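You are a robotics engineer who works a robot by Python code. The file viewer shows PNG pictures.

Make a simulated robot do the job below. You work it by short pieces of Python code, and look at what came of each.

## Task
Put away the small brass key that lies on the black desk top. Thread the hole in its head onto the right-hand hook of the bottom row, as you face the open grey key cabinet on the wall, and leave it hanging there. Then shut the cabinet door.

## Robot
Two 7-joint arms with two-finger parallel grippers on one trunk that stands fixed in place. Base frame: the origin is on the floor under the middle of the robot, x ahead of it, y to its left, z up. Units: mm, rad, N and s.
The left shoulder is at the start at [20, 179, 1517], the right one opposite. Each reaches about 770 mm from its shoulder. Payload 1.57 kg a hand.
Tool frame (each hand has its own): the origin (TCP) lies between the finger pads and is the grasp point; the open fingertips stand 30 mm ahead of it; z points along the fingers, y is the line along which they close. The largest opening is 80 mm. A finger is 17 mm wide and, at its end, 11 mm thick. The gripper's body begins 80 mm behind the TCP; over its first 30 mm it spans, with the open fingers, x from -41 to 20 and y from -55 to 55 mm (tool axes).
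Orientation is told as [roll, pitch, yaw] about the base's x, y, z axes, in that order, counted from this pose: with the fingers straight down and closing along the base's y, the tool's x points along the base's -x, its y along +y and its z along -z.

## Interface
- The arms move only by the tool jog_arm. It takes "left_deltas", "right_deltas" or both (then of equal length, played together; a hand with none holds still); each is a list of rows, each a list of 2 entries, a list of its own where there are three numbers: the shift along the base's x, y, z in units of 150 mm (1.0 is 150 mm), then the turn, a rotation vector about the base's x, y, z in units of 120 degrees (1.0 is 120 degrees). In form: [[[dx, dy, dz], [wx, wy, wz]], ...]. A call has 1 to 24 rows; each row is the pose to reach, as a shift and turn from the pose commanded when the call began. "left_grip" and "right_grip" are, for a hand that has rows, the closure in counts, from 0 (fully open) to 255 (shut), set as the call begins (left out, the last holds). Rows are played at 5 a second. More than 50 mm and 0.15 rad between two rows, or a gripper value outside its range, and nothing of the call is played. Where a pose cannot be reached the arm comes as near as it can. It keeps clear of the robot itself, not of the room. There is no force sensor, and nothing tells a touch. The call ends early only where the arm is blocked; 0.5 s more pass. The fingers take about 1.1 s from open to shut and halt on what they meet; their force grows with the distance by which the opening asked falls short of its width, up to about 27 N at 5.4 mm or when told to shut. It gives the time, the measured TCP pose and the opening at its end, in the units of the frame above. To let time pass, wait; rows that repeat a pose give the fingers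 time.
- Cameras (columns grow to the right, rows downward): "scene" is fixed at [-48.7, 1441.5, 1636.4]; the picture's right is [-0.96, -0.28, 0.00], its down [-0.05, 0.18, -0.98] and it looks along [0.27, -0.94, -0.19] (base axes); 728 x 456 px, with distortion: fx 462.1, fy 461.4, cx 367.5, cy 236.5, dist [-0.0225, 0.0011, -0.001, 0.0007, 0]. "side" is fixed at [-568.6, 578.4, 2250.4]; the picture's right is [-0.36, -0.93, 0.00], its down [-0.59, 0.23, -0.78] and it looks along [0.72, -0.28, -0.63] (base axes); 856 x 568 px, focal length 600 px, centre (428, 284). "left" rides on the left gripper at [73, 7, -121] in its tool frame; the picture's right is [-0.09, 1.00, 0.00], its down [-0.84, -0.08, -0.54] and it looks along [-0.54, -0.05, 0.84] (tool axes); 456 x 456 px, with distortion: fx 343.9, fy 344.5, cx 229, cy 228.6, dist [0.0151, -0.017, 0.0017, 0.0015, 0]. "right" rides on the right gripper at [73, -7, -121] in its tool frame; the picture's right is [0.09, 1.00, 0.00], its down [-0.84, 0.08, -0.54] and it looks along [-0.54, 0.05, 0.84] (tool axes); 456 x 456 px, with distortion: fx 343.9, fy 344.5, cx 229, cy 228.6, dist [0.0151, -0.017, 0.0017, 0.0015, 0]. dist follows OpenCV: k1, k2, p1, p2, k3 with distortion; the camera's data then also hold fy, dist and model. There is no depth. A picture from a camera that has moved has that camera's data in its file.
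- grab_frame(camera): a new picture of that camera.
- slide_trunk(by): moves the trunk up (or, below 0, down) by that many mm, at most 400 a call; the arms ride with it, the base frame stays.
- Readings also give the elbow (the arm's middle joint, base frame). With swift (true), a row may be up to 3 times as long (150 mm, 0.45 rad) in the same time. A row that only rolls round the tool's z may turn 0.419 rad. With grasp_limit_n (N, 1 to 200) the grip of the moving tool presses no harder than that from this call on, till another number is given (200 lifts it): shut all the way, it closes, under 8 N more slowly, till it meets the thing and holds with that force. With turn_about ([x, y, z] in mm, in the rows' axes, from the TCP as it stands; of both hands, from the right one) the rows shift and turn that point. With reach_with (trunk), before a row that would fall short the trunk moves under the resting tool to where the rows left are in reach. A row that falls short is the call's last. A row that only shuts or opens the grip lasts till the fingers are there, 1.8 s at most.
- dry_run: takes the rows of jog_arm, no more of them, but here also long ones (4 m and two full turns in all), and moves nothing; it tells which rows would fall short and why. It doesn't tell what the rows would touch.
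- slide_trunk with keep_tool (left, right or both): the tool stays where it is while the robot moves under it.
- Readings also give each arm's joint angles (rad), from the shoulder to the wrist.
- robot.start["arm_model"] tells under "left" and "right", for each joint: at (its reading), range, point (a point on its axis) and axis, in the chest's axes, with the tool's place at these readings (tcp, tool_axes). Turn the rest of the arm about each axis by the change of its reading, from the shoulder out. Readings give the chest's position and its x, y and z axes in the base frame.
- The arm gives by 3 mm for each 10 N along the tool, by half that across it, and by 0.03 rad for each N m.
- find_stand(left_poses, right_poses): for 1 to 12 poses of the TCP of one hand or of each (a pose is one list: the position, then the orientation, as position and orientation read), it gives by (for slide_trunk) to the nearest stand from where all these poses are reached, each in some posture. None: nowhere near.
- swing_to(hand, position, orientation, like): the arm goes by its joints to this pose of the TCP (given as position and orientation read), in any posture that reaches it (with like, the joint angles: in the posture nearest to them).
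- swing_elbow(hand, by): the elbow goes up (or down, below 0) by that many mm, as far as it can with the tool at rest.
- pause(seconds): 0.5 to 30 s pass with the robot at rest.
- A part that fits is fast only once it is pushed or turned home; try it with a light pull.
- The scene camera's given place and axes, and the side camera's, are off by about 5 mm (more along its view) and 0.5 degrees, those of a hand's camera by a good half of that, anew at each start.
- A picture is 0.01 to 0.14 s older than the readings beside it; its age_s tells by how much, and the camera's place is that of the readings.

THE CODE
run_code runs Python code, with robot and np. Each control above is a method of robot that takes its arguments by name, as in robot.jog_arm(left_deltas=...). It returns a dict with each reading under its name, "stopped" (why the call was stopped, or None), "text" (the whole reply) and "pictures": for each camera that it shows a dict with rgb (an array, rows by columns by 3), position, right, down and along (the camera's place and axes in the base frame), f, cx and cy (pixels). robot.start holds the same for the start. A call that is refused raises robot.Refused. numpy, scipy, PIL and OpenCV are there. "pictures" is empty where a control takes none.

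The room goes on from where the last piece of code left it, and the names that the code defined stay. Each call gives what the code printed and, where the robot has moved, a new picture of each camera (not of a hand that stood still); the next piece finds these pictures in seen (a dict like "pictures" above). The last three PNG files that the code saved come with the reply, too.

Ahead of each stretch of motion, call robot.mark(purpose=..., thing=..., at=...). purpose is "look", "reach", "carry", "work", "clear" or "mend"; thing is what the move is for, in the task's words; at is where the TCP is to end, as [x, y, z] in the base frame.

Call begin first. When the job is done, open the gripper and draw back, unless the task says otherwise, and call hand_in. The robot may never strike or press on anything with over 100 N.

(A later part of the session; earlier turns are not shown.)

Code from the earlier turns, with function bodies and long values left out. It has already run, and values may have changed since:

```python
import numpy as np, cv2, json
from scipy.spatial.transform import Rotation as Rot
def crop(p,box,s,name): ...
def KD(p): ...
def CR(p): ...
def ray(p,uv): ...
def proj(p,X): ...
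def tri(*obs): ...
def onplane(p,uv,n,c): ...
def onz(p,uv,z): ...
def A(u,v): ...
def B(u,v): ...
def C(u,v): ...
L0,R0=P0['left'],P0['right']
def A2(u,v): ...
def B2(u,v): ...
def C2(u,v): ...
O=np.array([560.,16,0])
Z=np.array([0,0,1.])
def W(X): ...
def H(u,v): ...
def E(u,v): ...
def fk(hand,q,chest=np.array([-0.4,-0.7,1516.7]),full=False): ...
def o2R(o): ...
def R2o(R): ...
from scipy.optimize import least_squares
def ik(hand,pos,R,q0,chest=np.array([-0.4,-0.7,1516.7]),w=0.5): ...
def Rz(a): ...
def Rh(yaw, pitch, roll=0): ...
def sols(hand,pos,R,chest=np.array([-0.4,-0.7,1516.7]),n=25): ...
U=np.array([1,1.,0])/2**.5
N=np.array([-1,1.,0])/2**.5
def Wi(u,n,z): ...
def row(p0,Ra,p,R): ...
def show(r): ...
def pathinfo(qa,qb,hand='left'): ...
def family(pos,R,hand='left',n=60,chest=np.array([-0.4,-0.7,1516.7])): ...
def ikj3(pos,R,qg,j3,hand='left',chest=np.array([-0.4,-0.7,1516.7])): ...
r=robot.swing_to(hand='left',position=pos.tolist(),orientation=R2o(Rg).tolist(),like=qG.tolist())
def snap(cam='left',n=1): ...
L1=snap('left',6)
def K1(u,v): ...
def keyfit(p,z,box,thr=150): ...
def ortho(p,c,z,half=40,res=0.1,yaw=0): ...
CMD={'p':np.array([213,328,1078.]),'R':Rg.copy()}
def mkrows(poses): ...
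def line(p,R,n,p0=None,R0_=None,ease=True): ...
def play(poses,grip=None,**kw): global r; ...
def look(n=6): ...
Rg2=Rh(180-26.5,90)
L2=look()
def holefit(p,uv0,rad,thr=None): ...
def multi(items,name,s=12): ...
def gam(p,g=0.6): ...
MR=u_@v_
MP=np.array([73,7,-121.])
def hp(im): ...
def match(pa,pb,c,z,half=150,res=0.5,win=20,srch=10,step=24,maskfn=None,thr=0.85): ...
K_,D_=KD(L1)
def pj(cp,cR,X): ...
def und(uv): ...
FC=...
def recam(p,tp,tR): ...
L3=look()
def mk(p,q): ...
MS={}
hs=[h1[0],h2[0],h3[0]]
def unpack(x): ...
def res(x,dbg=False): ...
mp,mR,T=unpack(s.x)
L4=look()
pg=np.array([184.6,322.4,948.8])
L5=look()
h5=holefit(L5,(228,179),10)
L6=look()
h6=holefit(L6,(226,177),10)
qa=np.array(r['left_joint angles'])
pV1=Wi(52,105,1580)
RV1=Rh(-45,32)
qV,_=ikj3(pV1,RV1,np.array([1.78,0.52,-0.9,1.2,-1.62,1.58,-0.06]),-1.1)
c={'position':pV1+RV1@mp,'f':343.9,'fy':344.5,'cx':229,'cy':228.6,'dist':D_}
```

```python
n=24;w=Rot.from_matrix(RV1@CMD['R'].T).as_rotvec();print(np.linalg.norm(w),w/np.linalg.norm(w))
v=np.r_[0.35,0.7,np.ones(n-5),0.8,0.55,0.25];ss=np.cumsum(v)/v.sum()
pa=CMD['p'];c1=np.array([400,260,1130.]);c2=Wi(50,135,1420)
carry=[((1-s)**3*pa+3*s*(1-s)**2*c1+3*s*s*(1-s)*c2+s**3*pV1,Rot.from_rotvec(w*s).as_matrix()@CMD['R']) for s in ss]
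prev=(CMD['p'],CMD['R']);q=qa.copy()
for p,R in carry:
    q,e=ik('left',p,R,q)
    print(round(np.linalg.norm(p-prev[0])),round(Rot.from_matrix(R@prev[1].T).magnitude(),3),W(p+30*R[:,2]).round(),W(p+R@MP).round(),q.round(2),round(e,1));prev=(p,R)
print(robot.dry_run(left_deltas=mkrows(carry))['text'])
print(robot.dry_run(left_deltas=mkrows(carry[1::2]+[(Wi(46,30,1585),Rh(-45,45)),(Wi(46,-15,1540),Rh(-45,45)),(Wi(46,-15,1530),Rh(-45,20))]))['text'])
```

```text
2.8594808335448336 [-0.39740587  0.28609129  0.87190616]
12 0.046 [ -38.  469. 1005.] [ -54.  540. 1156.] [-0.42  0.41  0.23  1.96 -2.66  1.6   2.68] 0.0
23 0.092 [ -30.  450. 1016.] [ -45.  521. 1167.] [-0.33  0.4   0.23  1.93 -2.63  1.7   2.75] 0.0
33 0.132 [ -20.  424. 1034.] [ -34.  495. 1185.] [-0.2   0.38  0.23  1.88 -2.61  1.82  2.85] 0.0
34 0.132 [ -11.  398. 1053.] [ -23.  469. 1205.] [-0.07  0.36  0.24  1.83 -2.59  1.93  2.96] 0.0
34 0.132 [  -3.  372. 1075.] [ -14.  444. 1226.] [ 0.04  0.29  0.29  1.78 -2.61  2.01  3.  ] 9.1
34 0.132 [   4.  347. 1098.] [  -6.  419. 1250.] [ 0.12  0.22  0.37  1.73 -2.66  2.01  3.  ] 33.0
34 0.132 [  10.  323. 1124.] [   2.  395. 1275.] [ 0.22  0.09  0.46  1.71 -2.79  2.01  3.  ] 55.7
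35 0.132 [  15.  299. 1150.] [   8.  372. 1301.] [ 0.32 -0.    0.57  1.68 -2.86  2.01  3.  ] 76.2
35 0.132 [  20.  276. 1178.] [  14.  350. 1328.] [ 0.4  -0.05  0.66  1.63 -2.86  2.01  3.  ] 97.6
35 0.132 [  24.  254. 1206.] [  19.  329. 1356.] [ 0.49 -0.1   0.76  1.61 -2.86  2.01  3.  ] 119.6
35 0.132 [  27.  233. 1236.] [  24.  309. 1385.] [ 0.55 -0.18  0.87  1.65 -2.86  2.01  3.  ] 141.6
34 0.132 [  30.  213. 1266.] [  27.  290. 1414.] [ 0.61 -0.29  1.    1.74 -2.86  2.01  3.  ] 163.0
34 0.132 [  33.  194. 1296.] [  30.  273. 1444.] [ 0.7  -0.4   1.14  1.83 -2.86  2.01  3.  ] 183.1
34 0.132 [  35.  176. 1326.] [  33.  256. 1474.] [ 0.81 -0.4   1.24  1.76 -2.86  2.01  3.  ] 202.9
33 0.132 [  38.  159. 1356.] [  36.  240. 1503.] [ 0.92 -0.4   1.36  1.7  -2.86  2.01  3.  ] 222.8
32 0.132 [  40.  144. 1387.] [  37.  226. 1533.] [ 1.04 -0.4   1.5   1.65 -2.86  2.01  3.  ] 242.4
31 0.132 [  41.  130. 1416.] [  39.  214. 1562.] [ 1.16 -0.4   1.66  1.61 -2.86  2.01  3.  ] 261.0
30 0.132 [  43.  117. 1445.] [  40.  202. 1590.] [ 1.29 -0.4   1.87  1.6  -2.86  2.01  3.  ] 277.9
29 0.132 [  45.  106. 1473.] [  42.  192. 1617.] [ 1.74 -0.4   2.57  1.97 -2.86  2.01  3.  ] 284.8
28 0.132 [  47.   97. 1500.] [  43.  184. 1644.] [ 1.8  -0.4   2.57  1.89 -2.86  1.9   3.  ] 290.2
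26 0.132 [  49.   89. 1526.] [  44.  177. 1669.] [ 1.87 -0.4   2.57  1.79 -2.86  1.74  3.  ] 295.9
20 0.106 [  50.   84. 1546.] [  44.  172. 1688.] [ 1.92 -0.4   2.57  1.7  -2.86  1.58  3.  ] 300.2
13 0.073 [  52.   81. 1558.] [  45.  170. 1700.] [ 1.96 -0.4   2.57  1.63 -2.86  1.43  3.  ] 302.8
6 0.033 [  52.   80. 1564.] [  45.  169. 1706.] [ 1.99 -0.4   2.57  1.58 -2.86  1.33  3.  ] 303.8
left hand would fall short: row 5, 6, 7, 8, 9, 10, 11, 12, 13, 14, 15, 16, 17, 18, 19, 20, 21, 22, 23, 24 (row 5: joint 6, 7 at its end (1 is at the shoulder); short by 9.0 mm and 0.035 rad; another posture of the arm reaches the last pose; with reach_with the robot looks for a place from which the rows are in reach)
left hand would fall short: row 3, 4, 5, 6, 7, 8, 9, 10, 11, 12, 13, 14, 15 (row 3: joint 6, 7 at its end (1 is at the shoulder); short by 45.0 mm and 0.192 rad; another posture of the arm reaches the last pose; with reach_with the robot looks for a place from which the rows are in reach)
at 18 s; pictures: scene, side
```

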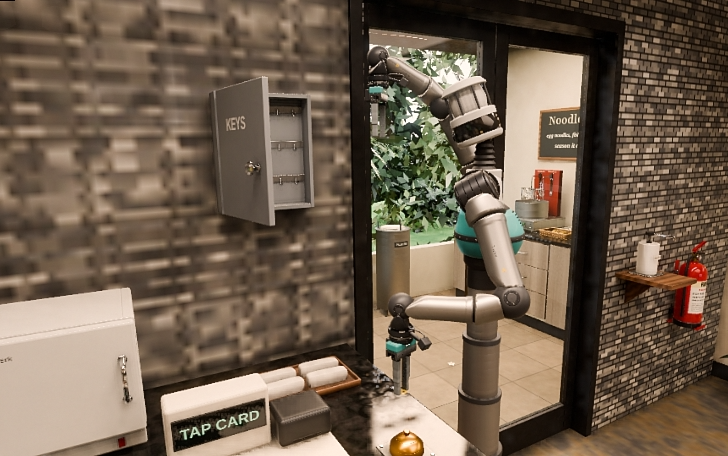

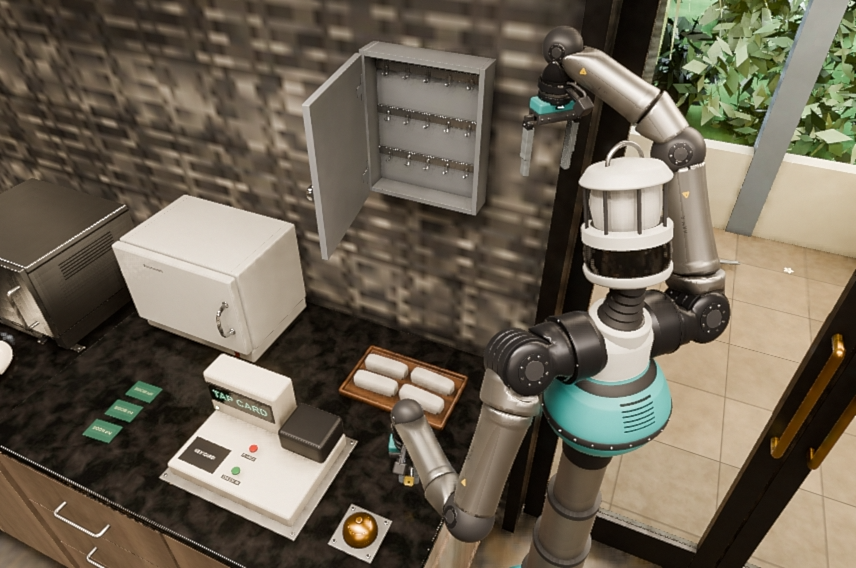

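```python
r=robot.swing_to(hand='left',position=pV1.tolist(),orientation=R2o(RV1).tolist(),like=qV.tolist())
show(r);CMD['p']=pV1.copy();CMD['R']=RV1.copy()
V1=look(10)
print(holefit(V1,(226,177),10))
crop(V1,(0,20,300,170),4,'a.png')
crop(V1,(195,45,275,125),12,'b.png')
```

```text
time: 23.1
left_position: [523.1, 126.6, 1580.4]
left_orientation: [-0.002, 1.012, 2.357]
left_width: 22.6
left_joint angles: [1.651, 0.906, -1.059, 1.649, -1.468, 1.126, 0.005]
left_elbow: [218.3, 395.2, 1546.0]
right_position: [337.9, -24.2, 1704.4]
right_orientation: [0.0, -0.002, 0.0]
right_width: 80.0
right_joint angles: [2.712, 0.04, -2.185, 0.853, -0.415, 2.023, -2.428]
right_elbow: [157.3, -168.3, 1773.2]
trunk travel left (down, up): [-570.0, 0.0]
chest position: [0.2, -0.1, 1513.8]
chest axes: [[1.0, 0.0, 0.0], [0.0, 1.0, -0.0001], [0.0, 0.0001, 1.0]]
(array([226.34443054, 177.61096191]), array([13.40283356, 15.50263824]))
at 23 s; pictures: scene, left, side, a.png, b.png
```

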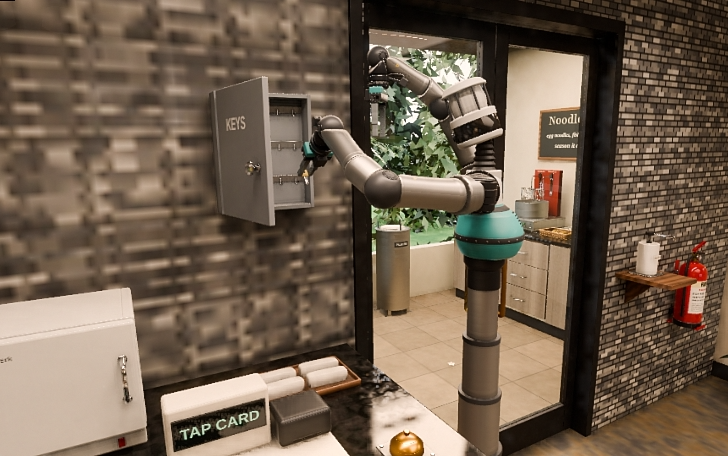

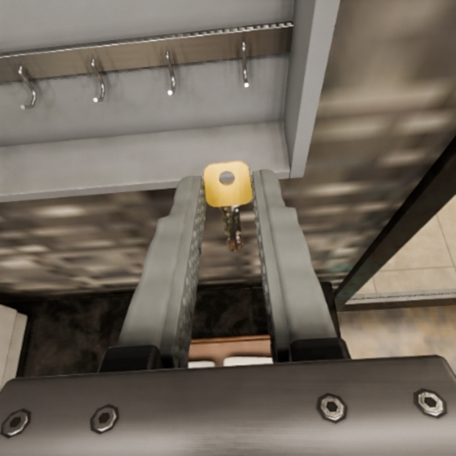

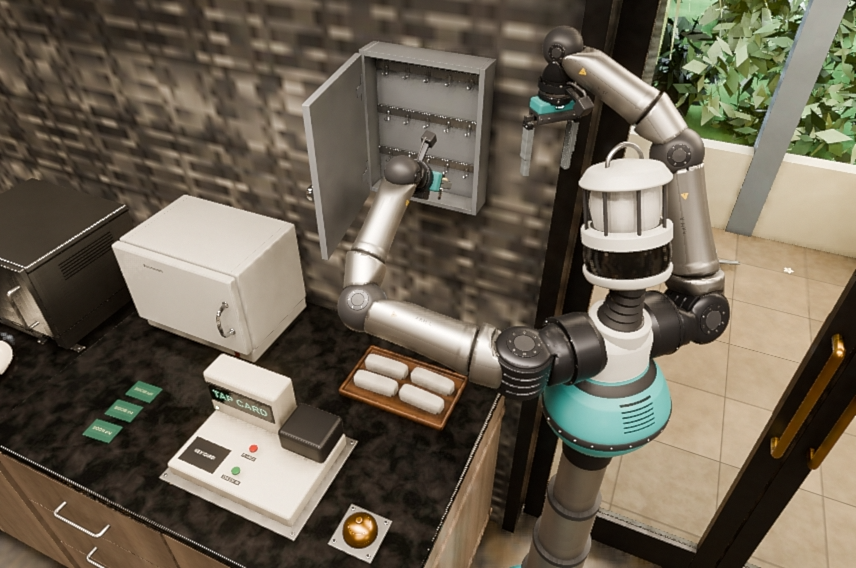

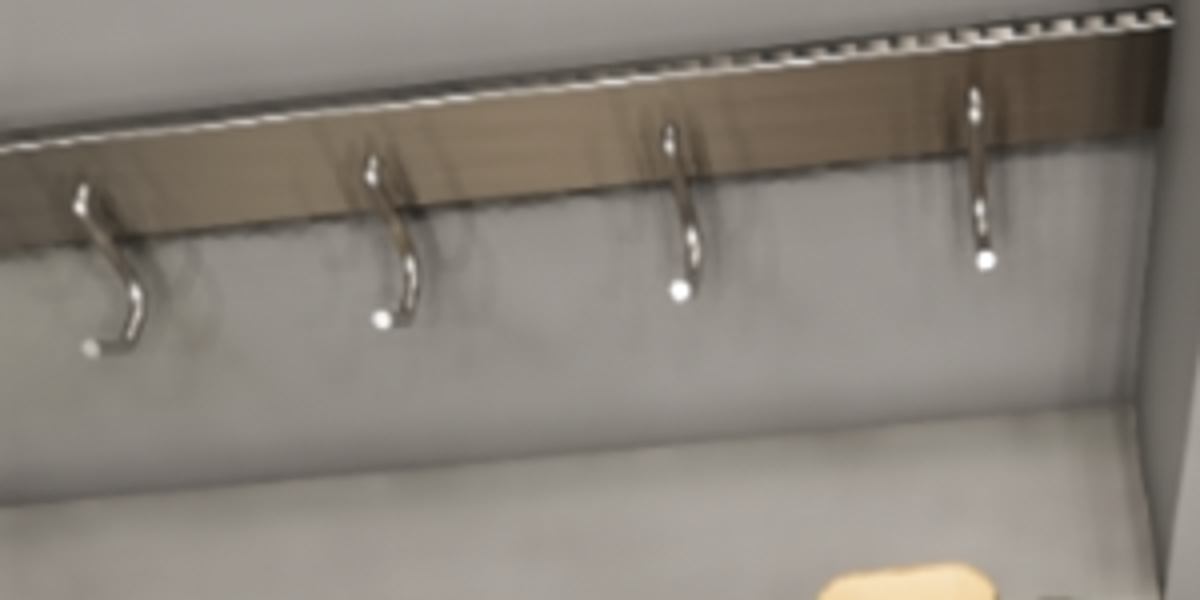

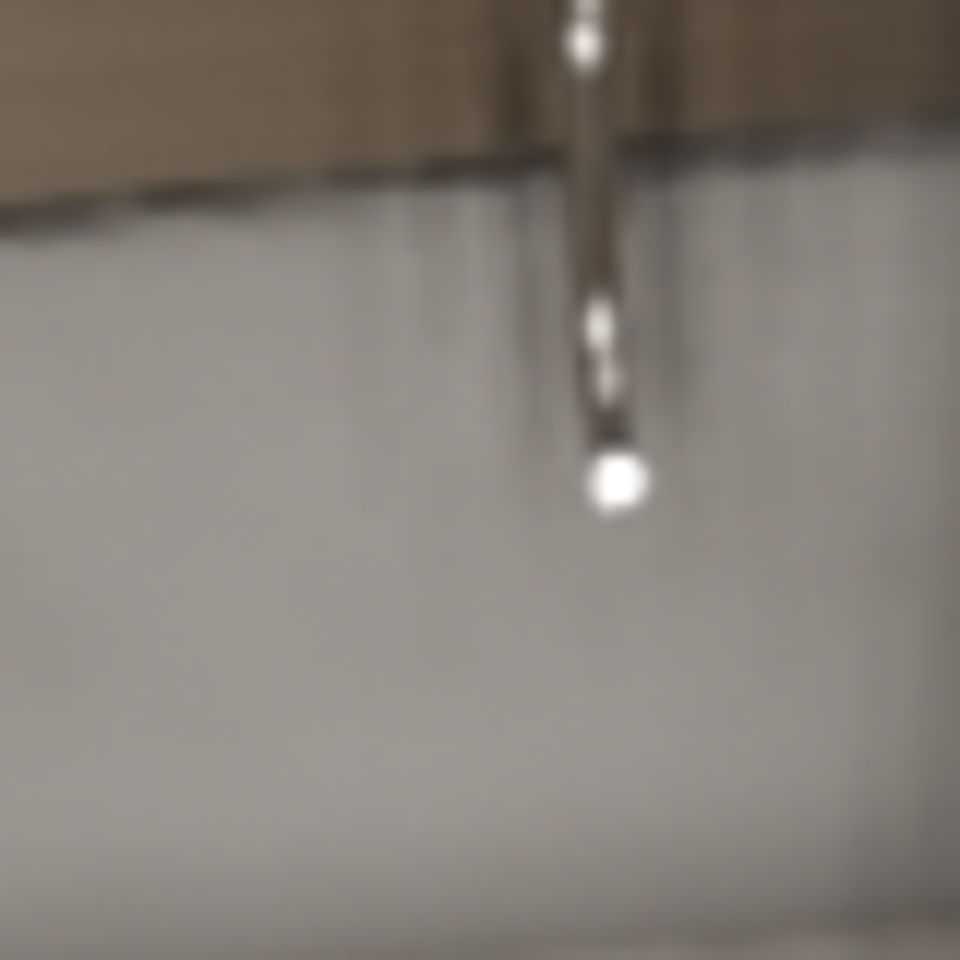

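```python
R1=snap('right',12)
V1c=recam(V1,V1['tp'],V1['tR'])
def blob(p,uv,rad=4):
    x0,y0=int(round(uv[0]))-rad,int(round(uv[1]))-rad;im=p['rgb'][y0:y0+2*rad+1,x0:x0+2*rad+1].astype(float).mean(2)
    bg=np.median(im);wgt=np.clip(im-(bg+0.35*(im.max()-bg)),0,None);yy,xx=np.mgrid[0:2*rad+1,0:2*rad+1]
    return np.array([x0+(wgt*xx).sum()/wgt.sum(),y0+(wgt*yy).sum()/wgt.sum()])
tips1=[blob(V1,q) for q in [(246,85),(170,92),(95,99),(22,106)]];print(tips1)
crop(R1,(250,335,310,380),16,'b.png')
crop(V1,(10,55,115,115),11,'a.png')
X,e=tri((V1c,tips1[1]),(R0,H(487,295)));print(W(X),e)
for z in (1522,1526,1530): print(z,[W(onz(V1c,t,z)) for t in tips1])
print('corner',W(tri((V1c,(303,177)),(R0,E(251,45)))[0]),tri((V1c,(303,177)),(R0,E(251,45)))[1])
```

```text
[array([246.05827068,  84.57894737]), array([169.50604296,  92.19537677]), array([95.02447621, 99.46475426]), array([ 22.08621736, 106.54978749])]
[  89.4  -16.  1537.9] [0.4, 0.4]
1522 [array([  37.3,  -34.1, 1522. ]), array([  93.8,  -33.8, 1522. ]), array([ 150.1,  -33.6, 1522. ]), array([ 206.5,  -33.5, 1522. ])]
1526 [array([  37.5,  -29.7, 1526. ]), array([  92.8,  -29.4, 1526. ]), array([ 147.8,  -29.3, 1526. ]), array([ 203. ,  -29.2, 1526. ])]
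1530 [array([  37.6,  -25.4, 1530. ]), array([  91.7,  -25.1, 1530. ]), array([ 145.5,  -24.9, 1530. ]), array([ 199.5,  -24.9, 1530. ])]
corner [  -6.6    5.9 1454. ] [0.5, 0.5]
at 23 s; pictures: b.png, a.png
```

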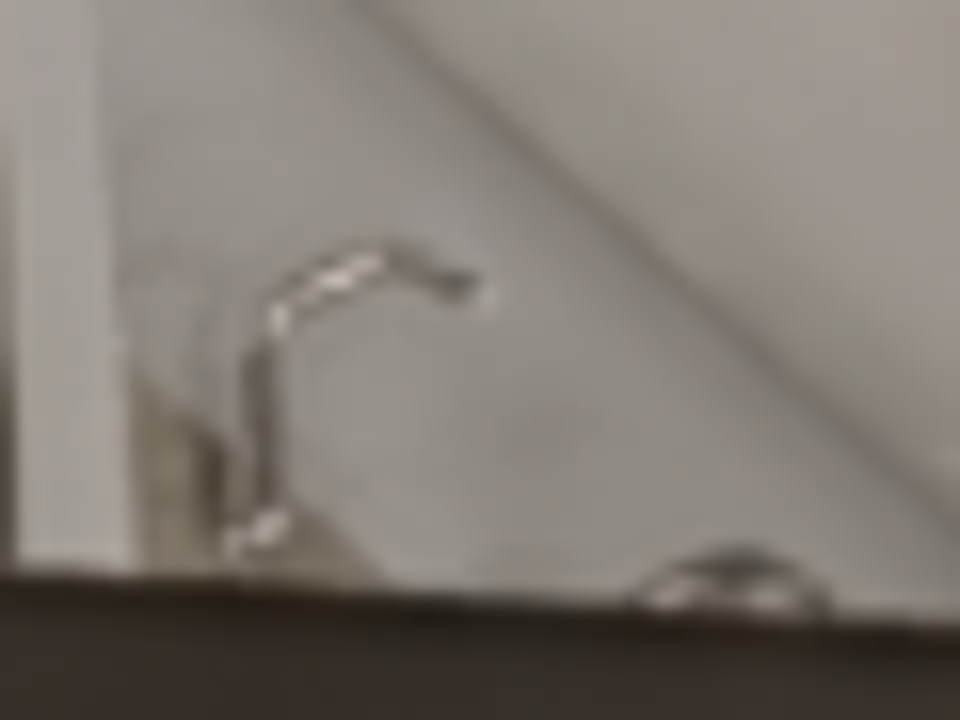

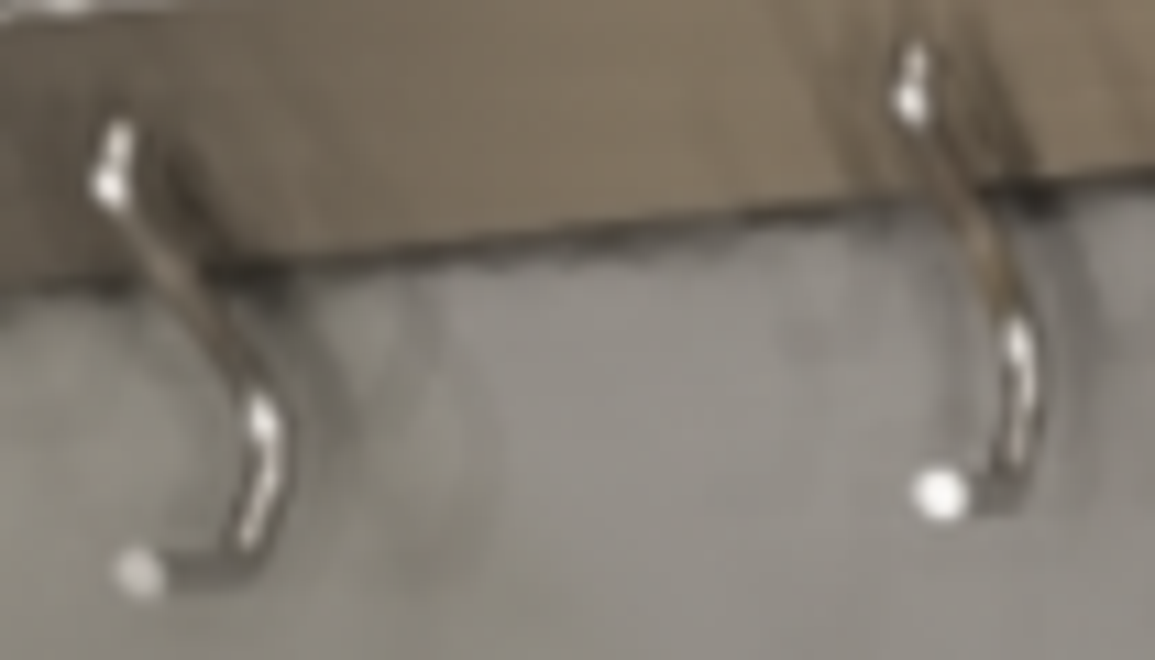

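```python
def Hq(u,v): return (10+u/11-.5,55+v/11-.5)
t4=onz(V1c,tips1[3],1535);t3=onz(V1c,tips1[2],1535);print([W(onz(V1c,t,1535)) for t in tips1])
for t,pts in ((t4,[(125,128),(108,188),(180,285),(258,400),(272,465),(257,530),(238,568),(190,572),(140,573)]),(t3,[(920,45),(908,105),(975,225),(1016,330),(1024,390),(1015,455),(1003,493),(940,494)])):
    print([ (W(onplane(V1c,Hq(*q),U,t@U))-W(t))[1:].round(1).tolist() for q in pts])
pr=[W(onplane(R0,H(*q),U,O@U+91)) for q in [(235,545),(268,525),(262,430),(270,335),(320,285),(385,255),(440,278),(487,295)]]
print([(p-pr[-1])[1:].round(1).tolist() for p in pr])
o=mp;d=mR@und([[226.25,176.8]])[0]
for zt in (27.5,28.7,30): print(zt,o+d*(zt-o[2])/d[2])
crop(V1,(190,145,270,260),9,'a.png')
```

```text
[array([  37.8,  -20. , 1535. ]), array([  90.4,  -19.7, 1535. ]), array([ 142.7,  -19.5, 1535. ]), array([ 195.1,  -19.5, 1535. ])]
[[-27.3, 10.8], [-21.9, 10.7], [-21.9, 3.1], [-21.1, -5.9], [-17.9, -8.5], [-12.2, -8.7], [-8.1, -8.0], [-4.0, -4.1], [-0.1, -0.1]]
[[-27.3, 10.7], [-21.7, 10.9], [-22.4, 1.1], [-20.7, -5.9], [-17.5, -8.1], [-11.8, -8.2], [-7.6, -7.4], [0.0, 0.1]]
[[-26.6, 11.0], [-23.2, 10.7], [-22.9, 2.0], [-21.1, -6.2], [-15.7, -8.5], [-9.1, -8.2], [-4.2, -3.6], [0.0, 0.0]]
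27.5 [ 7.40530967  0.02869612 27.5       ]
28.7 [ 6.85897697 -0.0306947  28.7       ]
30 [ 6.26711655 -0.09503476 30.        ]
at 23 s; pictures: a.png
```

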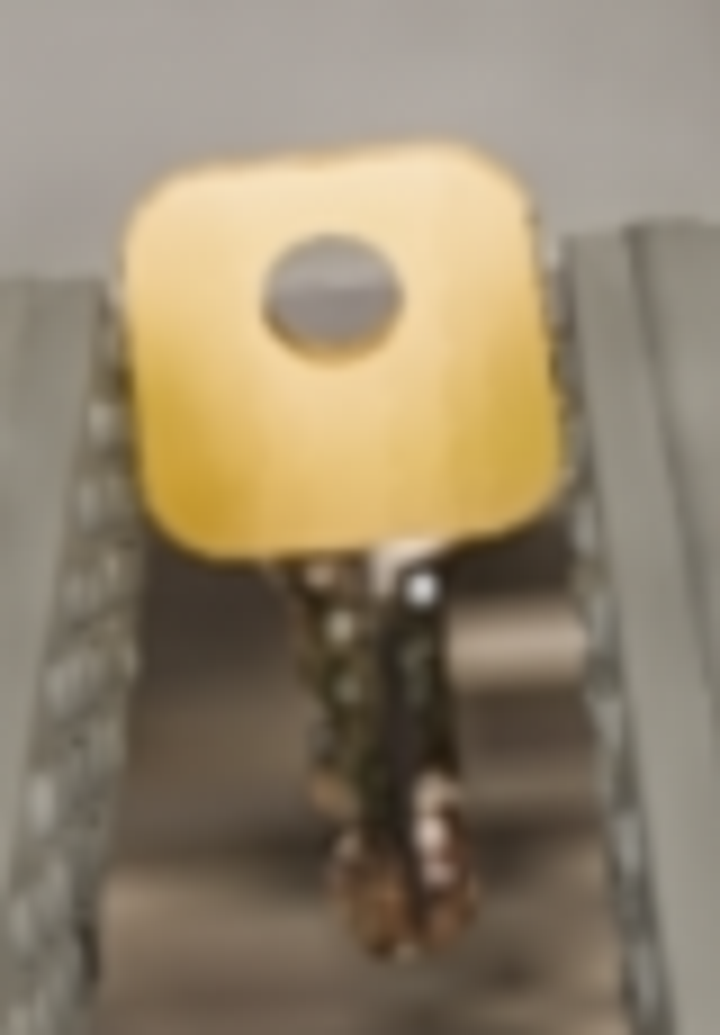

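```python
HT=np.array([6.9,0,28.7]);RH=Rh(-45,42)
tip=Wi(37.8,-20,1535)
def tcp_for(hole,R): return hole-R@HT
pV2=tcp_for(tip+25*N+15*Z,RH);print(W(pV2))
ps=line(pV2,RH,6)
print(robot.dry_run(left_deltas=mkrows(ps+[(tcp_for(tip+5*N+5*Z,RH),RH),(tcp_for(tip-12*N-10*Z,RH),RH)]))['text'])
play(ps)
V2=look(10)
crop(V2,(0,70,330,230),3.6,'a.png')
crop(V2,(190,100,290,215),9,'b.png')
```

```text
[  37.8   30.9 1564.1]
every row is in reach
stopped None | cmd [ 564.8   64.6 1564.1] [0.    0.838 2.356]
time: 24.9
left_position: [562.5, 65.1, 1564.0]
left_orientation: [-0.001, 0.843, 2.357]
left_width: 22.6
left_joint angles: [1.742, 0.599, -1.162, 1.354, -1.541, 1.25, 0.01]
left_elbow: [270.5, 322.3, 1569.6]
left joints allow a turn about the tool's z of: [2.967, -2.967]
chest position: [0.1, -0.1, 1513.8]
at 25 s; pictures: scene, left, side, a.png, b.png
```

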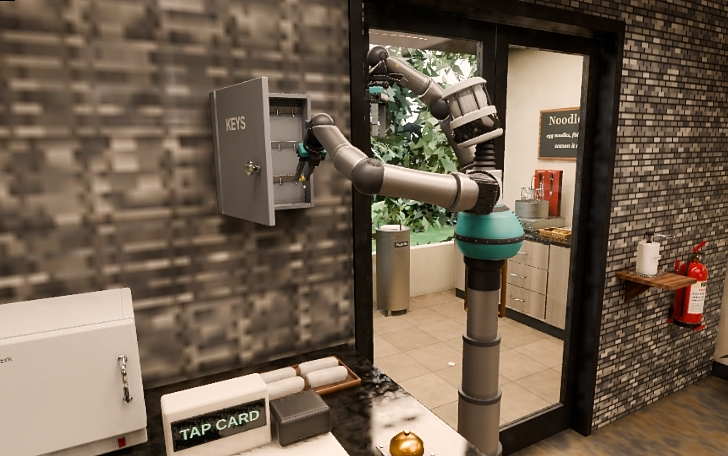

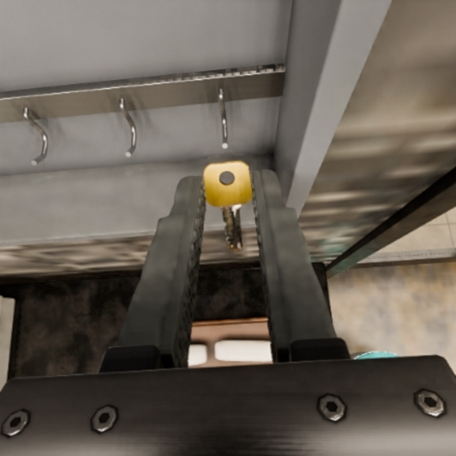

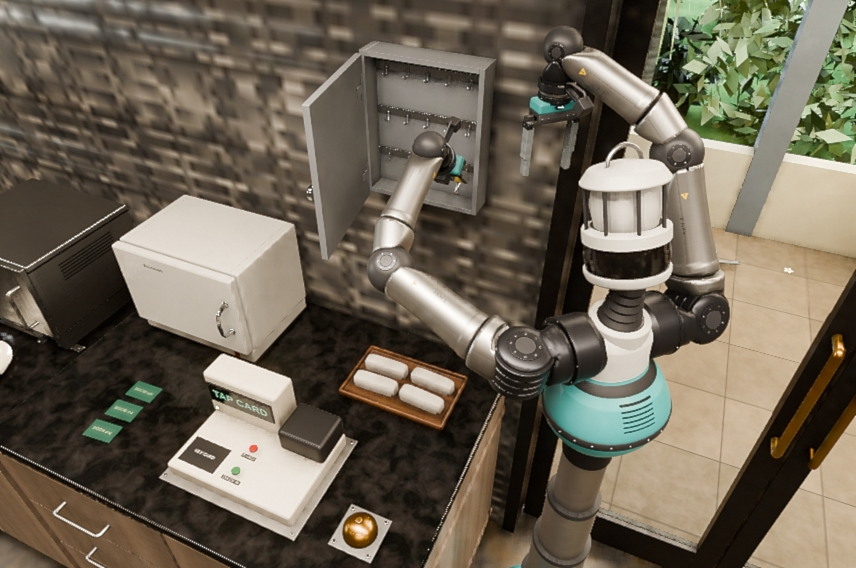

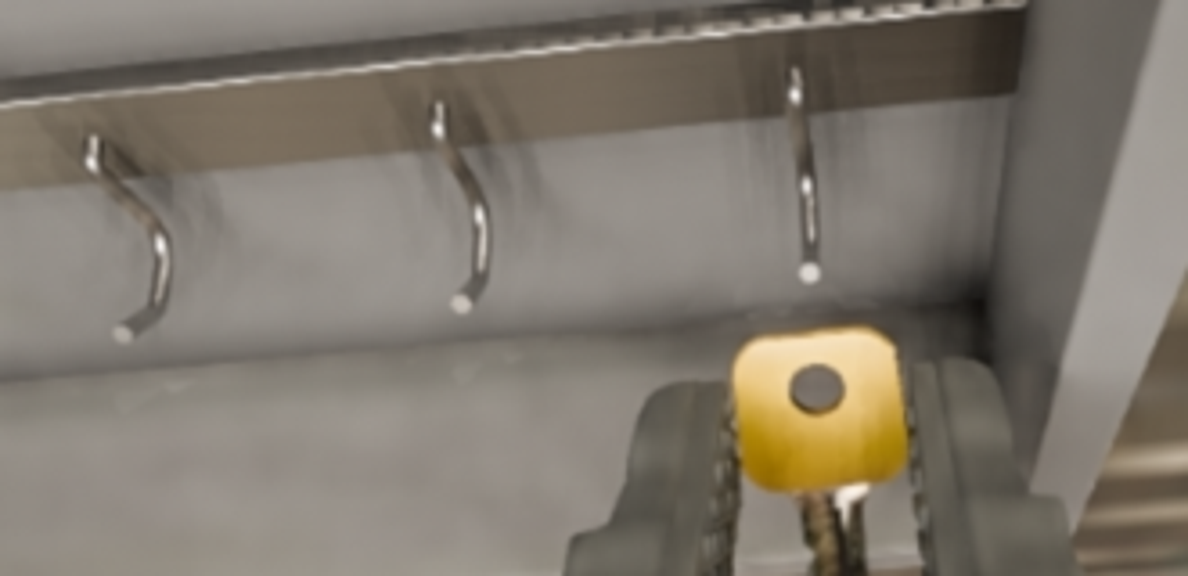

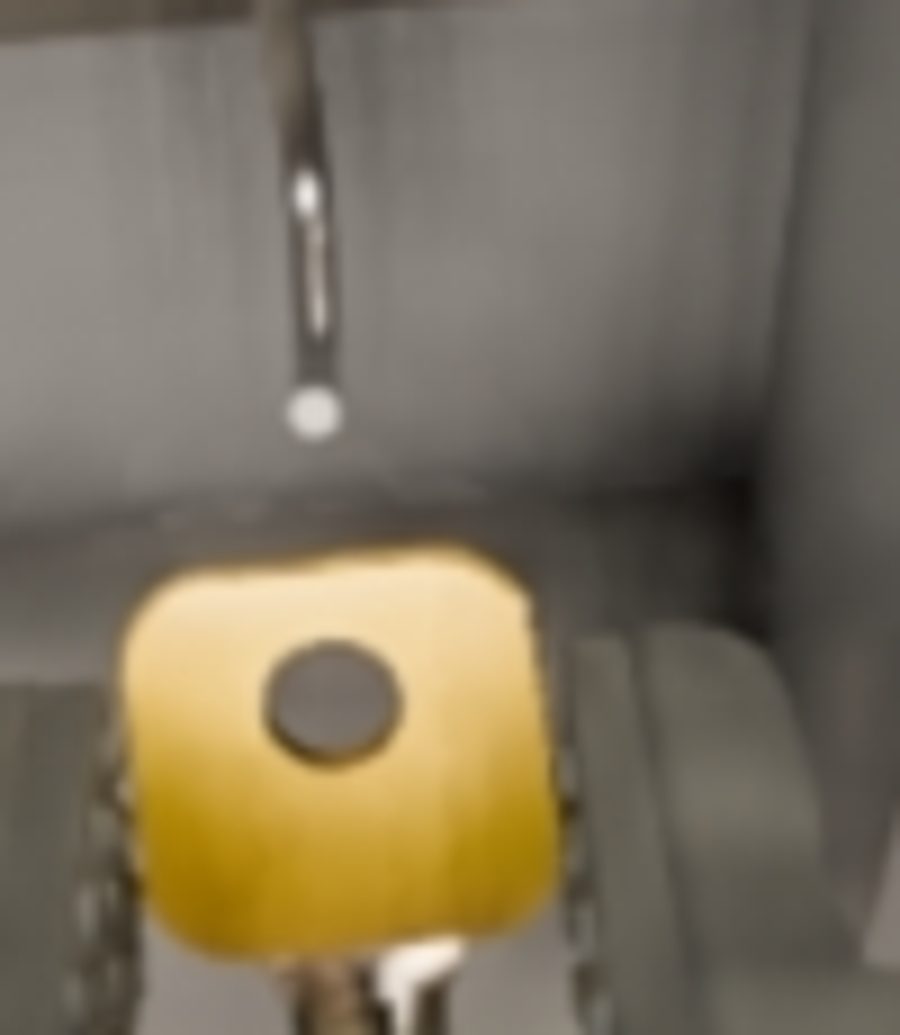

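```python
tips2=[blob(V2,q,5) for q in [(224.4,145.3),(127.7,153.6),(33.5,162)]];print(tips2)
MPg=np.array([73,6.8,-121.7])
V1['ch']=np.array([0.2,-0.1,1513.8]);V2['ch']=np.array([0.1,-0.1,1513.8])
for nm,p in (('L1',L1),('L2',L2),('L3',L3),('L4',L4),('L5',L5),('L6',L6),('V1',V1),('V2',V2)):
    ch=np.array([0,-0.4,1513.8 if nm[0]=='V' else 1516.6]);f,fR=fk('left',p['q'],ch)
    Rc=CR(p)@MR.T
    rv=lambda R:(Rot.from_matrix(R@p['cR'].T).as_rotvec()*1000).round(1)
    print(nm,'read',(p['tp']-p['cp']).round(1),'cam',(p['position']-Rc@MPg-p['cp']).round(1),'fk',(f-p['cp']).round(1),'| rot read',rv(p['tR']),'cam',rv(Rc),'fk',rv(fR))
V2c=recam(V2,V2['tp'],V2['tR'])
for a,b in zip(tips1,tips2):
    X,e=tri((V1c,a),(V2c,b));X2,e2=tri((V1,a),(V2,b));print(W(X),e,W(X2),e2)
```

```text
[array([224.39866308, 145.41387058]), array([127.56738712, 154.02478217]), array([ 33.36231577, 162.42095218])]
L1 read [-0.1  0.5  0. ] cam [-0.5 -0.8  0.6] fk [-0.   0.1  0.2] | rot read [ 2.7  0.8 -1.9] cam [ 2.6  0.7 -1.7] fk [4.7 0.3 0.8]
L2 read [-0.3  0.1  0.1] cam [0.1 1.  0.7] fk [-0.   0.7  0.9] | rot read [ 0.9  6.3 -0.5] cam [ 2.1  5.6 -3.3] fk [ 1.7  4.9 -2.1]
L3 read [0.5 0.5 0.1] cam [-0.2  0.2 -0.9] fk [-0.3 -0.7  0.4] | rot read [ 0.9  6.3 -0.5] cam [ 0.3  7.9 -3.6] fk [ 0.3  4.4 -1.5]
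L4 read [-0.1  0.7  2.7] cam [-0.1 -0.6  2. ] fk [-0.5 -1.   2.7] | rot read [ 3.6  7.2 -1.5] cam [ 3.6  6.8 -3.6] fk [ 1.7  6.4 -2.1]
L5 read [-0.1 -1.4  1.6] cam [-0.4 -1.2  0.6] fk [ 0.4 -0.6  1.2] | rot read [-0.9  0.4 -1.5] cam [ 0.   1.5 -4. ] fk [ 1.2 -0.4 -2.2]
L6 read [-1.  -0.4 -0.2] cam [-0.7  0.7 -0.5] fk [-1.1 -1.   0.2] | rot read [-0.9  0.4 -1.5] cam [ 1.8  2.3 -1.9] fk [-0.4  0.7 -1.2]
V1 read [ 0.6 -0.4  0.4] cam [-0.1 -0.8  0.1] fk [-0.1  0.7 -0.5] | rot read [ 1.  -0.5  2.5] cam [ 0.1 -3.1 -0.2] fk [ 0.7 -0.8  3.4]
V2 read [-2.3  0.5 -0.1] cam [-0.1 -0.4 -0.4] fk [-1.2  0.1 -0.3] | rot read [-3.2 -4.2  1.6] cam [-3.6 -5.6 -0.2] fk [-3.  -4.5  1.6]
[  37.5  -15.5 1539. ] [0.4, 0.4] [  38.   -17.3 1536.9] [0.7, 0.7]
[  89.  -16. 1538.] [0.6, 0.6] [  90.2  -17.2 1537. ] [0.5, 0.5]
[ 140.5  -16.2 1537.6] [0.6, 0.6] [ 142.1  -17.3 1537. ] [0.3, 0.3]
at 25 s; pictures: none, as the robot has not moved
```

```python
def bestpose(p,zc):
    f,fR=fk('left',p['q'],np.array([0,-0.4,zc]));Rc=CR(p)@MR.T
    u_,_,v_=np.linalg.svd(fR+p['tR']+Rc);R=u_@v_
    return (p['tp']+(p['position']-R@MPg)+f)/3,R
for p in (L1,L2,L3,L4,L5): p['bp'],p['bR']=bestpose(p,1516.6)
for p in (V1,V2): p['bp'],p['bR']=bestpose(p,1513.8)
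V1['tips']=dict(enumerate(tips1));V2['tips']=dict(enumerate(tips2))
def solve(Vs,verbose=True):
    views=[L1,L2,L3]+Vs;nv=len(views)
    def un(x):
        mp=MP+x[:3];mR=Rot.from_rotvec(x[3:6]).as_matrix()@MR
        T=[(p['bp']+x[17+6*i:20+6*i],Rot.from_rotvec(x[20+6*i:23+6*i]).as_matrix()@p['bR']) for i,p in enumerate(views)]
        return mp,mR,T
    def rs(x):
        mp,mR,T=un(x);zd,dl,hw=x[6:9];hole=x[9:12];t0=x[12:15];sp,ang=x[15:17];cams=[(t+R@mp,R@mR) for t,R in T];E_=[]
        for (a,b),(ua,ub) in MS.items():
            d=ua@cams[a][1].T;X=cams[a][0]+d*((zd-cams[a][0][2])/d[:,2])[:,None]
            e=(pj(*cams[b],X)-ub).ravel()/0.3;E_.append(np.sign(e)*np.sqrt(np.log1p(e*e))*0.3)
        f=np.concatenate([(pj(mp,mR,[sx*hw,sy*(w/2+dl),30])[0]-uv)/(0.3 if sx>0 else 0.8) for w,sy,sx,uv in FC])
        h=np.concatenate([pj(*c,hole)[0]-q for c,q in zip(cams,hs)])/0.4
        k=np.concatenate([(pj(*c,t0+i*sp*np.array([np.cos(ang),np.sin(ang),0]))[0]-uv)/0.2 for c,p in zip(cams[3:],Vs) for i,uv in p['tips'].items()])
        return np.r_[np.concatenate(E_),f,h,x[:3]/2,x[3:6]/0.004,x[17:]/np.tile([.45]*3+[.0012]*3,nv),(hw-8.5)/0.5,(zd-920)/0.4,k]
    x0=np.r_[np.zeros(6),920,0.5,8.5,178,325,922,Wi(37.5,-17,1537),52,np.pi/4,np.zeros(6*nv)]
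    s=least_squares(rs,x0,x_scale=np.r_[[1]*3,[.003]*3,[1]*10,.003,([1]*3+[.003]*3)*nv]);Cv=np.linalg.inv(s.jac.T@s.jac)
    def tt(x):
        mp,mR,T=un(x);t,R=T[-1];d=mR@und([HOLEPX])[0];ht=mp+d*(28.7-mp[2])/d[2];return R.T@(x[12:15]-t)-ht
    J=np.array([(tt(s.x+1e-5*e)-tt(s.x))/1e-5 for e in np.eye(len(s.x))]).T
    mp,mR,T=un(s.x)
    if verbose:
        print('mount',s.x[:6].round(4),'desk',s.x[6].round(2),'keytop',s.x[11].round(1),'tip',W(s.x[12:15]),'sp',s.x[15].round(2),np.degrees(s.x[16]).round(2))
        print('res',(s.fun[-2*sum(len(p['tips']) for p in Vs):]*.2).round(2));print('pose corr',s.x[35:].round(4))
        print('tip-hole in tool',tt(s.x).round(2),'+-',np.sqrt(np.diag(J@Cv@J.T)).round(2))
    return s.x,mp,mR,T,tt(s.x)
HOLEPX=[226.3,177.2]
x,mp,mR,T,dt=solve([V1,V2])
V2c=recam(V2,*T[-1]);V1c=recam(V1,*T[-2]);tip=x[12:15];U2=np.array([np.cos(x[16]),np.sin(x[16]),0]);N2=np.cross(Z,U2)
d=mR@und([HOLEPX])[0];HT=mp+d*(28.7-mp[2])/d[2];print(HT)
def G2(u,v): return (u/3.6-.5,70+v/3.6-.5)
t3=tip+2*x[15]*U2
print([ (W(onplane(V2c,G2(*q),U2,t3@U2))-W(t3))[1:].round(1).tolist() for q in [(96,140),(93,160),(130,205),(160,243),(165,280),(158,312),(140,324),(122,334)]])
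for nm,q in (('inner front floor',(291,176)),('outer',(303,177)),('back floor',(283,121))):
    print(nm,[W(onz(V1c,q,z)) for z in (1450,1460)])
print([W(onplane(V2c,q,N,O@N+4)) for q in [(341,0),(389,0),(287,205),(301,205)]])
```

```text
mount [ 1.3811  0.2672  1.1851 -0.0004 -0.0036 -0.0011] desk 919.89 keytop 920.9 tip [  37.7  -18.6 1535.4] sp 52.29 45.08
res [-0.1   0.09  0.11 -0.06 -0.03 -0.07  0.02  0.06  0.04 -0.01  0.01 -0.01 -0.04  0.01]
pose corr [ 0.0422  0.0526 -0.2445  0.0002  0.0001 -0.     -0.0422 -0.0526  0.2445  0.     -0.0002  0.0001]
tip-hole in tool [ 5.52 -0.65 28.05] +- [0.56 0.14 1.46]
[ 6.67233165 -0.02942175 28.7       ]
[[-26.7, 10.3], [-23.2, 10.5], [-21.4, 1.2], [-19.6, -7.1], [-14.1, -9.2], [-7.9, -8.2], [-3.7, -4.0], [-0.1, 0.0]]
inner front floor [array([   2.5,    1.6, 1450. ]), array([   4.2,    8.1, 1460. ])]
outer [array([  -7.6,    3.7, 1450. ]), array([  -5.5,   10. , 1460. ])]
back floor [array([   2.6,  -60.2, 1450. ]), array([   4.2,  -51.3, 1460. ])]
[array([   4.6,    4. , 1636.7]), array([  -6.3,    4. , 1635.5]), array([   3.3,    4. , 1496. ]), array([  -5.5,    4. , 1493.9])]
at 25 s; pictures: none, as the robot has not moved
```

```python
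ax=(N2+Z)/2**.5
pV3=tcp_for(tip+6*ax,RH);print(W(pV3),pV3-CMD['p'])
play(line(pV3,RH,4))
V3=look(10);V3['bp'],V3['bR']=bestpose(V3,1513.8);print(V3['bp']-CMD['p'],Rot.from_matrix(V3['bR']@RH.T).as_rotvec())
crop(V3,(0,90,330,250),3.6,'a.png')
crop(V3,(190,120,270,215),11,'b.png')
```

```text
[  37.6   11.4 1553.9] [ 13.69445223 -13.90730058 -10.14200349]
stopped None | cmd [ 578.5   50.7 1553.9] [0.    0.838 2.356]
time: 26.2
left_position: [579.1, 51.3, 1554.8]
left_orientation: [-0.001, 0.843, 2.357]
left_width: 22.6
left_joint angles: [1.728, 0.541, -1.176, 1.283, -1.559, 1.222, -0.014]
left_elbow: [277.3, 306.8, 1566.5]
left joints allow a turn about the tool's z of: [2.967, -2.967]
chest position: [0.2, -0.1, 1513.8]
[0.86686935 0.0611078  0.08637204] [-0.0032874  -0.00381692  0.00089141]
at 26 s; pictures: scene, left, side, a.png, b.png
```

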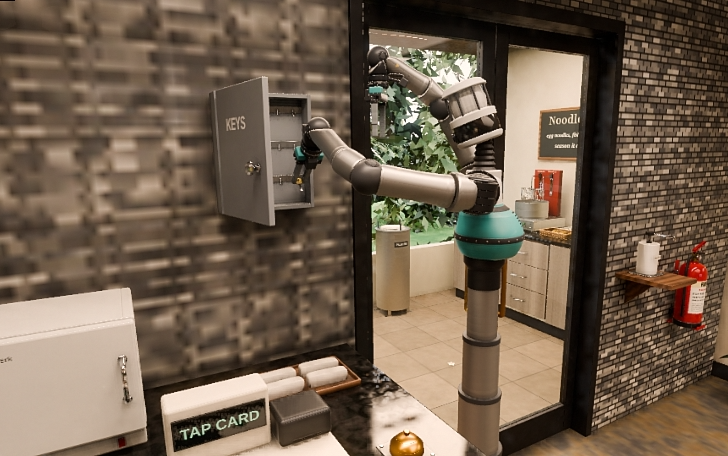

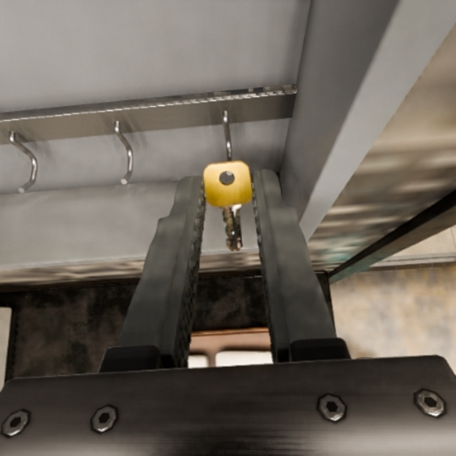

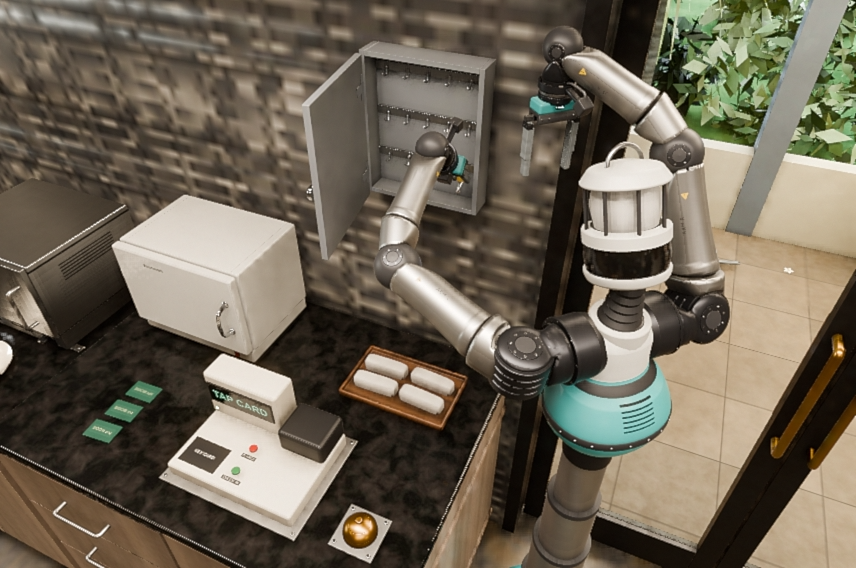

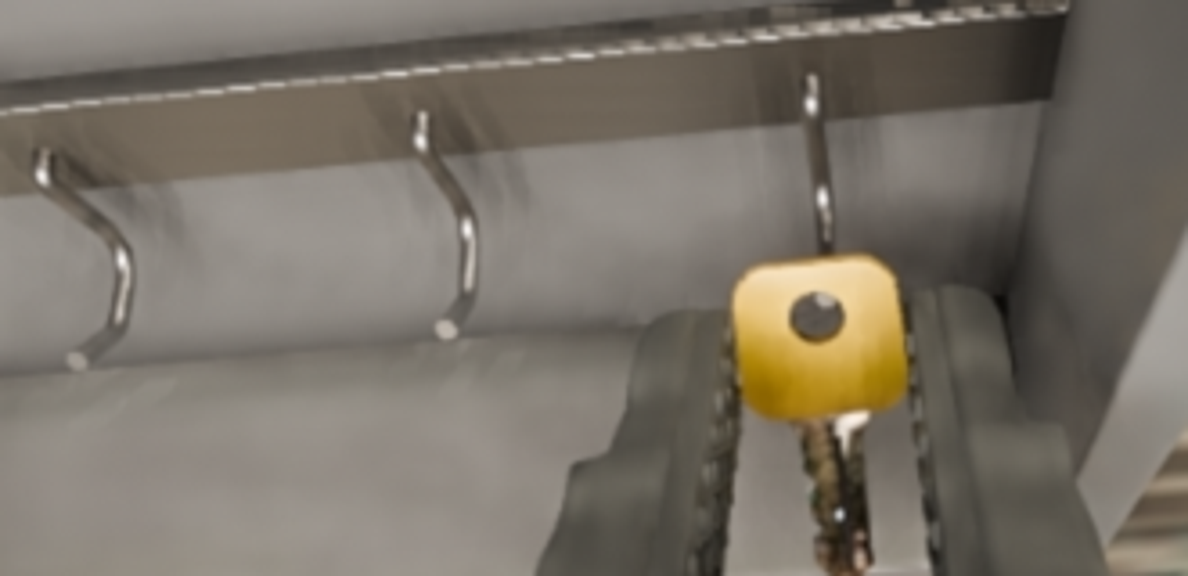

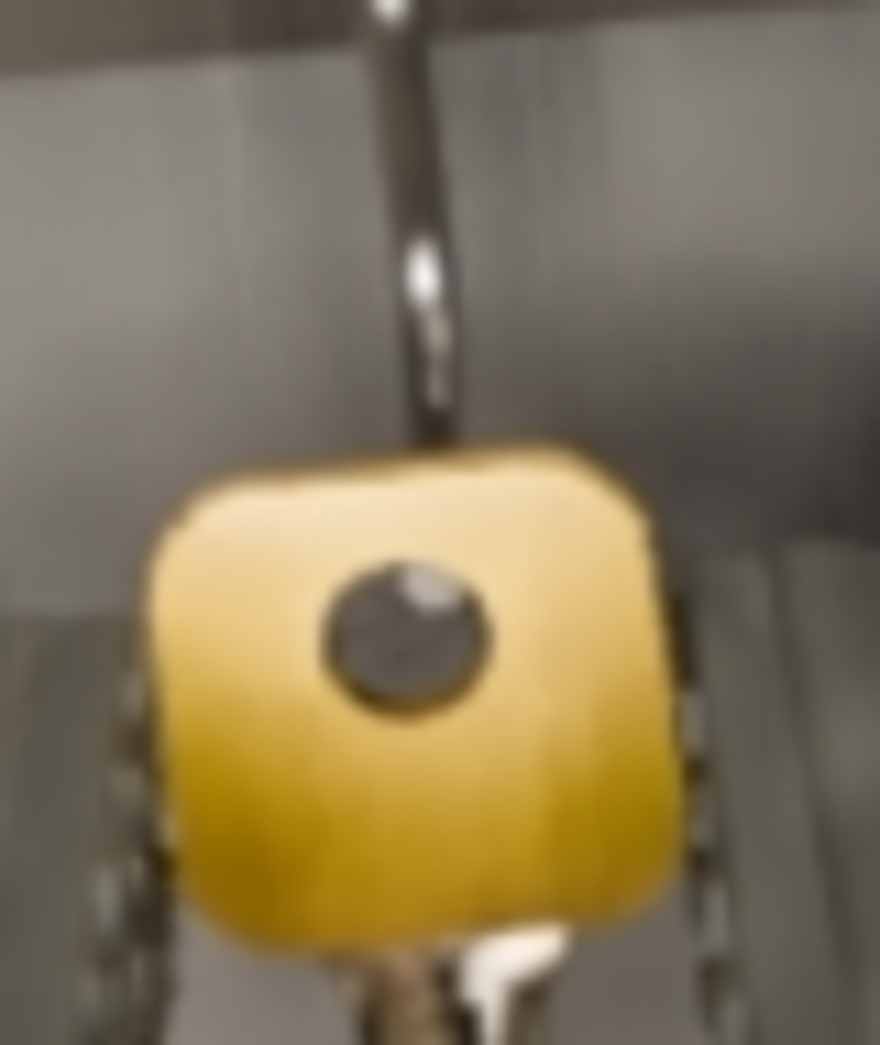

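```python
V3['tips']={0:np.array([228.9,172.0]),1:blob(V3,(123.4,180.7),5),2:blob(V3,(20.7,189.8),5)};print(V3['tips'])
HOLEPX=[226.45,177.2]
x,mp,mR,T,dt=solve([V1,V2,V3])
Rt=T[-1][1]
for s_ in (0,6,11.5):
    print(s_,(dt+Rt.T@(-ax*s_)).round(2))
```

```text
{0: array([228.9, 172. ]), 1: array([123.46060029, 181.12424964]), 2: array([ 20.85109785, 189.75988683])}
mount [ 1.3834  0.1777  1.1493 -0.0009 -0.0035 -0.0012] desk 919.9 keytop 920.9 tip [  37.5  -19.6 1534.4] sp 52.6 45.08
res [-0.09  0.09  0.13 -0.06 -0.02 -0.06 -0.    0.06  0.02 -0.04  0.03 -0.03 -0.02  0.01  0.02  0.08 -0.06 -0.09  0.01  0.05]
pose corr [-0.0725  0.0503 -0.2508  0.0002  0.0001 -0.      0.1049 -0.5105  0.2687 -0.0001 -0.0001 -0.0001 -0.0324  0.4603 -0.0179  0.0001 -0.      0.0001]
tip-hole in tool [-0.75  1.1   7.35] +- [0.49 0.1  1.09]
0 [-0.75  1.1   7.35]
6 [-1.09  1.1  13.34]
11.5 [-1.41  1.1  18.83]
at 26 s; pictures: none, as the robot has not moved
```

```python
robot.mark(purpose='work',thing='thread the key onto the right-hand hook of the bottom row',at=(CMD['p']+Rt@dt-11.5*ax).round().tolist())
pt=CMD['p']+Rt@dt   # TCP with the hole at the tip
ps=[(pt-s_*ax,RH) for s_ in (-4.5,-1.5,2,5.5,9,11.5)]
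play(ps)
V4=look(10);V4['bp'],V4['bR']=bestpose(V4,1513.8);print(V4['bp']-CMD['p'],Rot.from_matrix(V4['bR']@RH.T).as_rotvec())
crop(V4,(0,90,330,250),3.6,'a.png')
crop(V4,(190,120,270,215),11,'b.png')
```

```text
stopped None | cmd [ 587.    40.7 1540.4] [0.    0.838 2.356]
time: 27.9
left_position: [586.6, 40.8, 1540.9]
left_orientation: [-0.002, 0.847, 2.359]
left_width: 22.6
left_joint angles: [1.707, 0.513, -1.189, 1.265, -1.581, 1.189, -0.012]
left_elbow: [283.0, 298.9, 1559.9]
left joints allow a turn about the tool's z of: [2.967, -2.967]
chest position: [-0.0, -0.0, 1513.9]
[-0.5349478   0.20151715  0.63550895] [-0.00498371 -0.00734262  0.00250281]
at 28 s; pictures: scene, left, side, a.png, b.png
```

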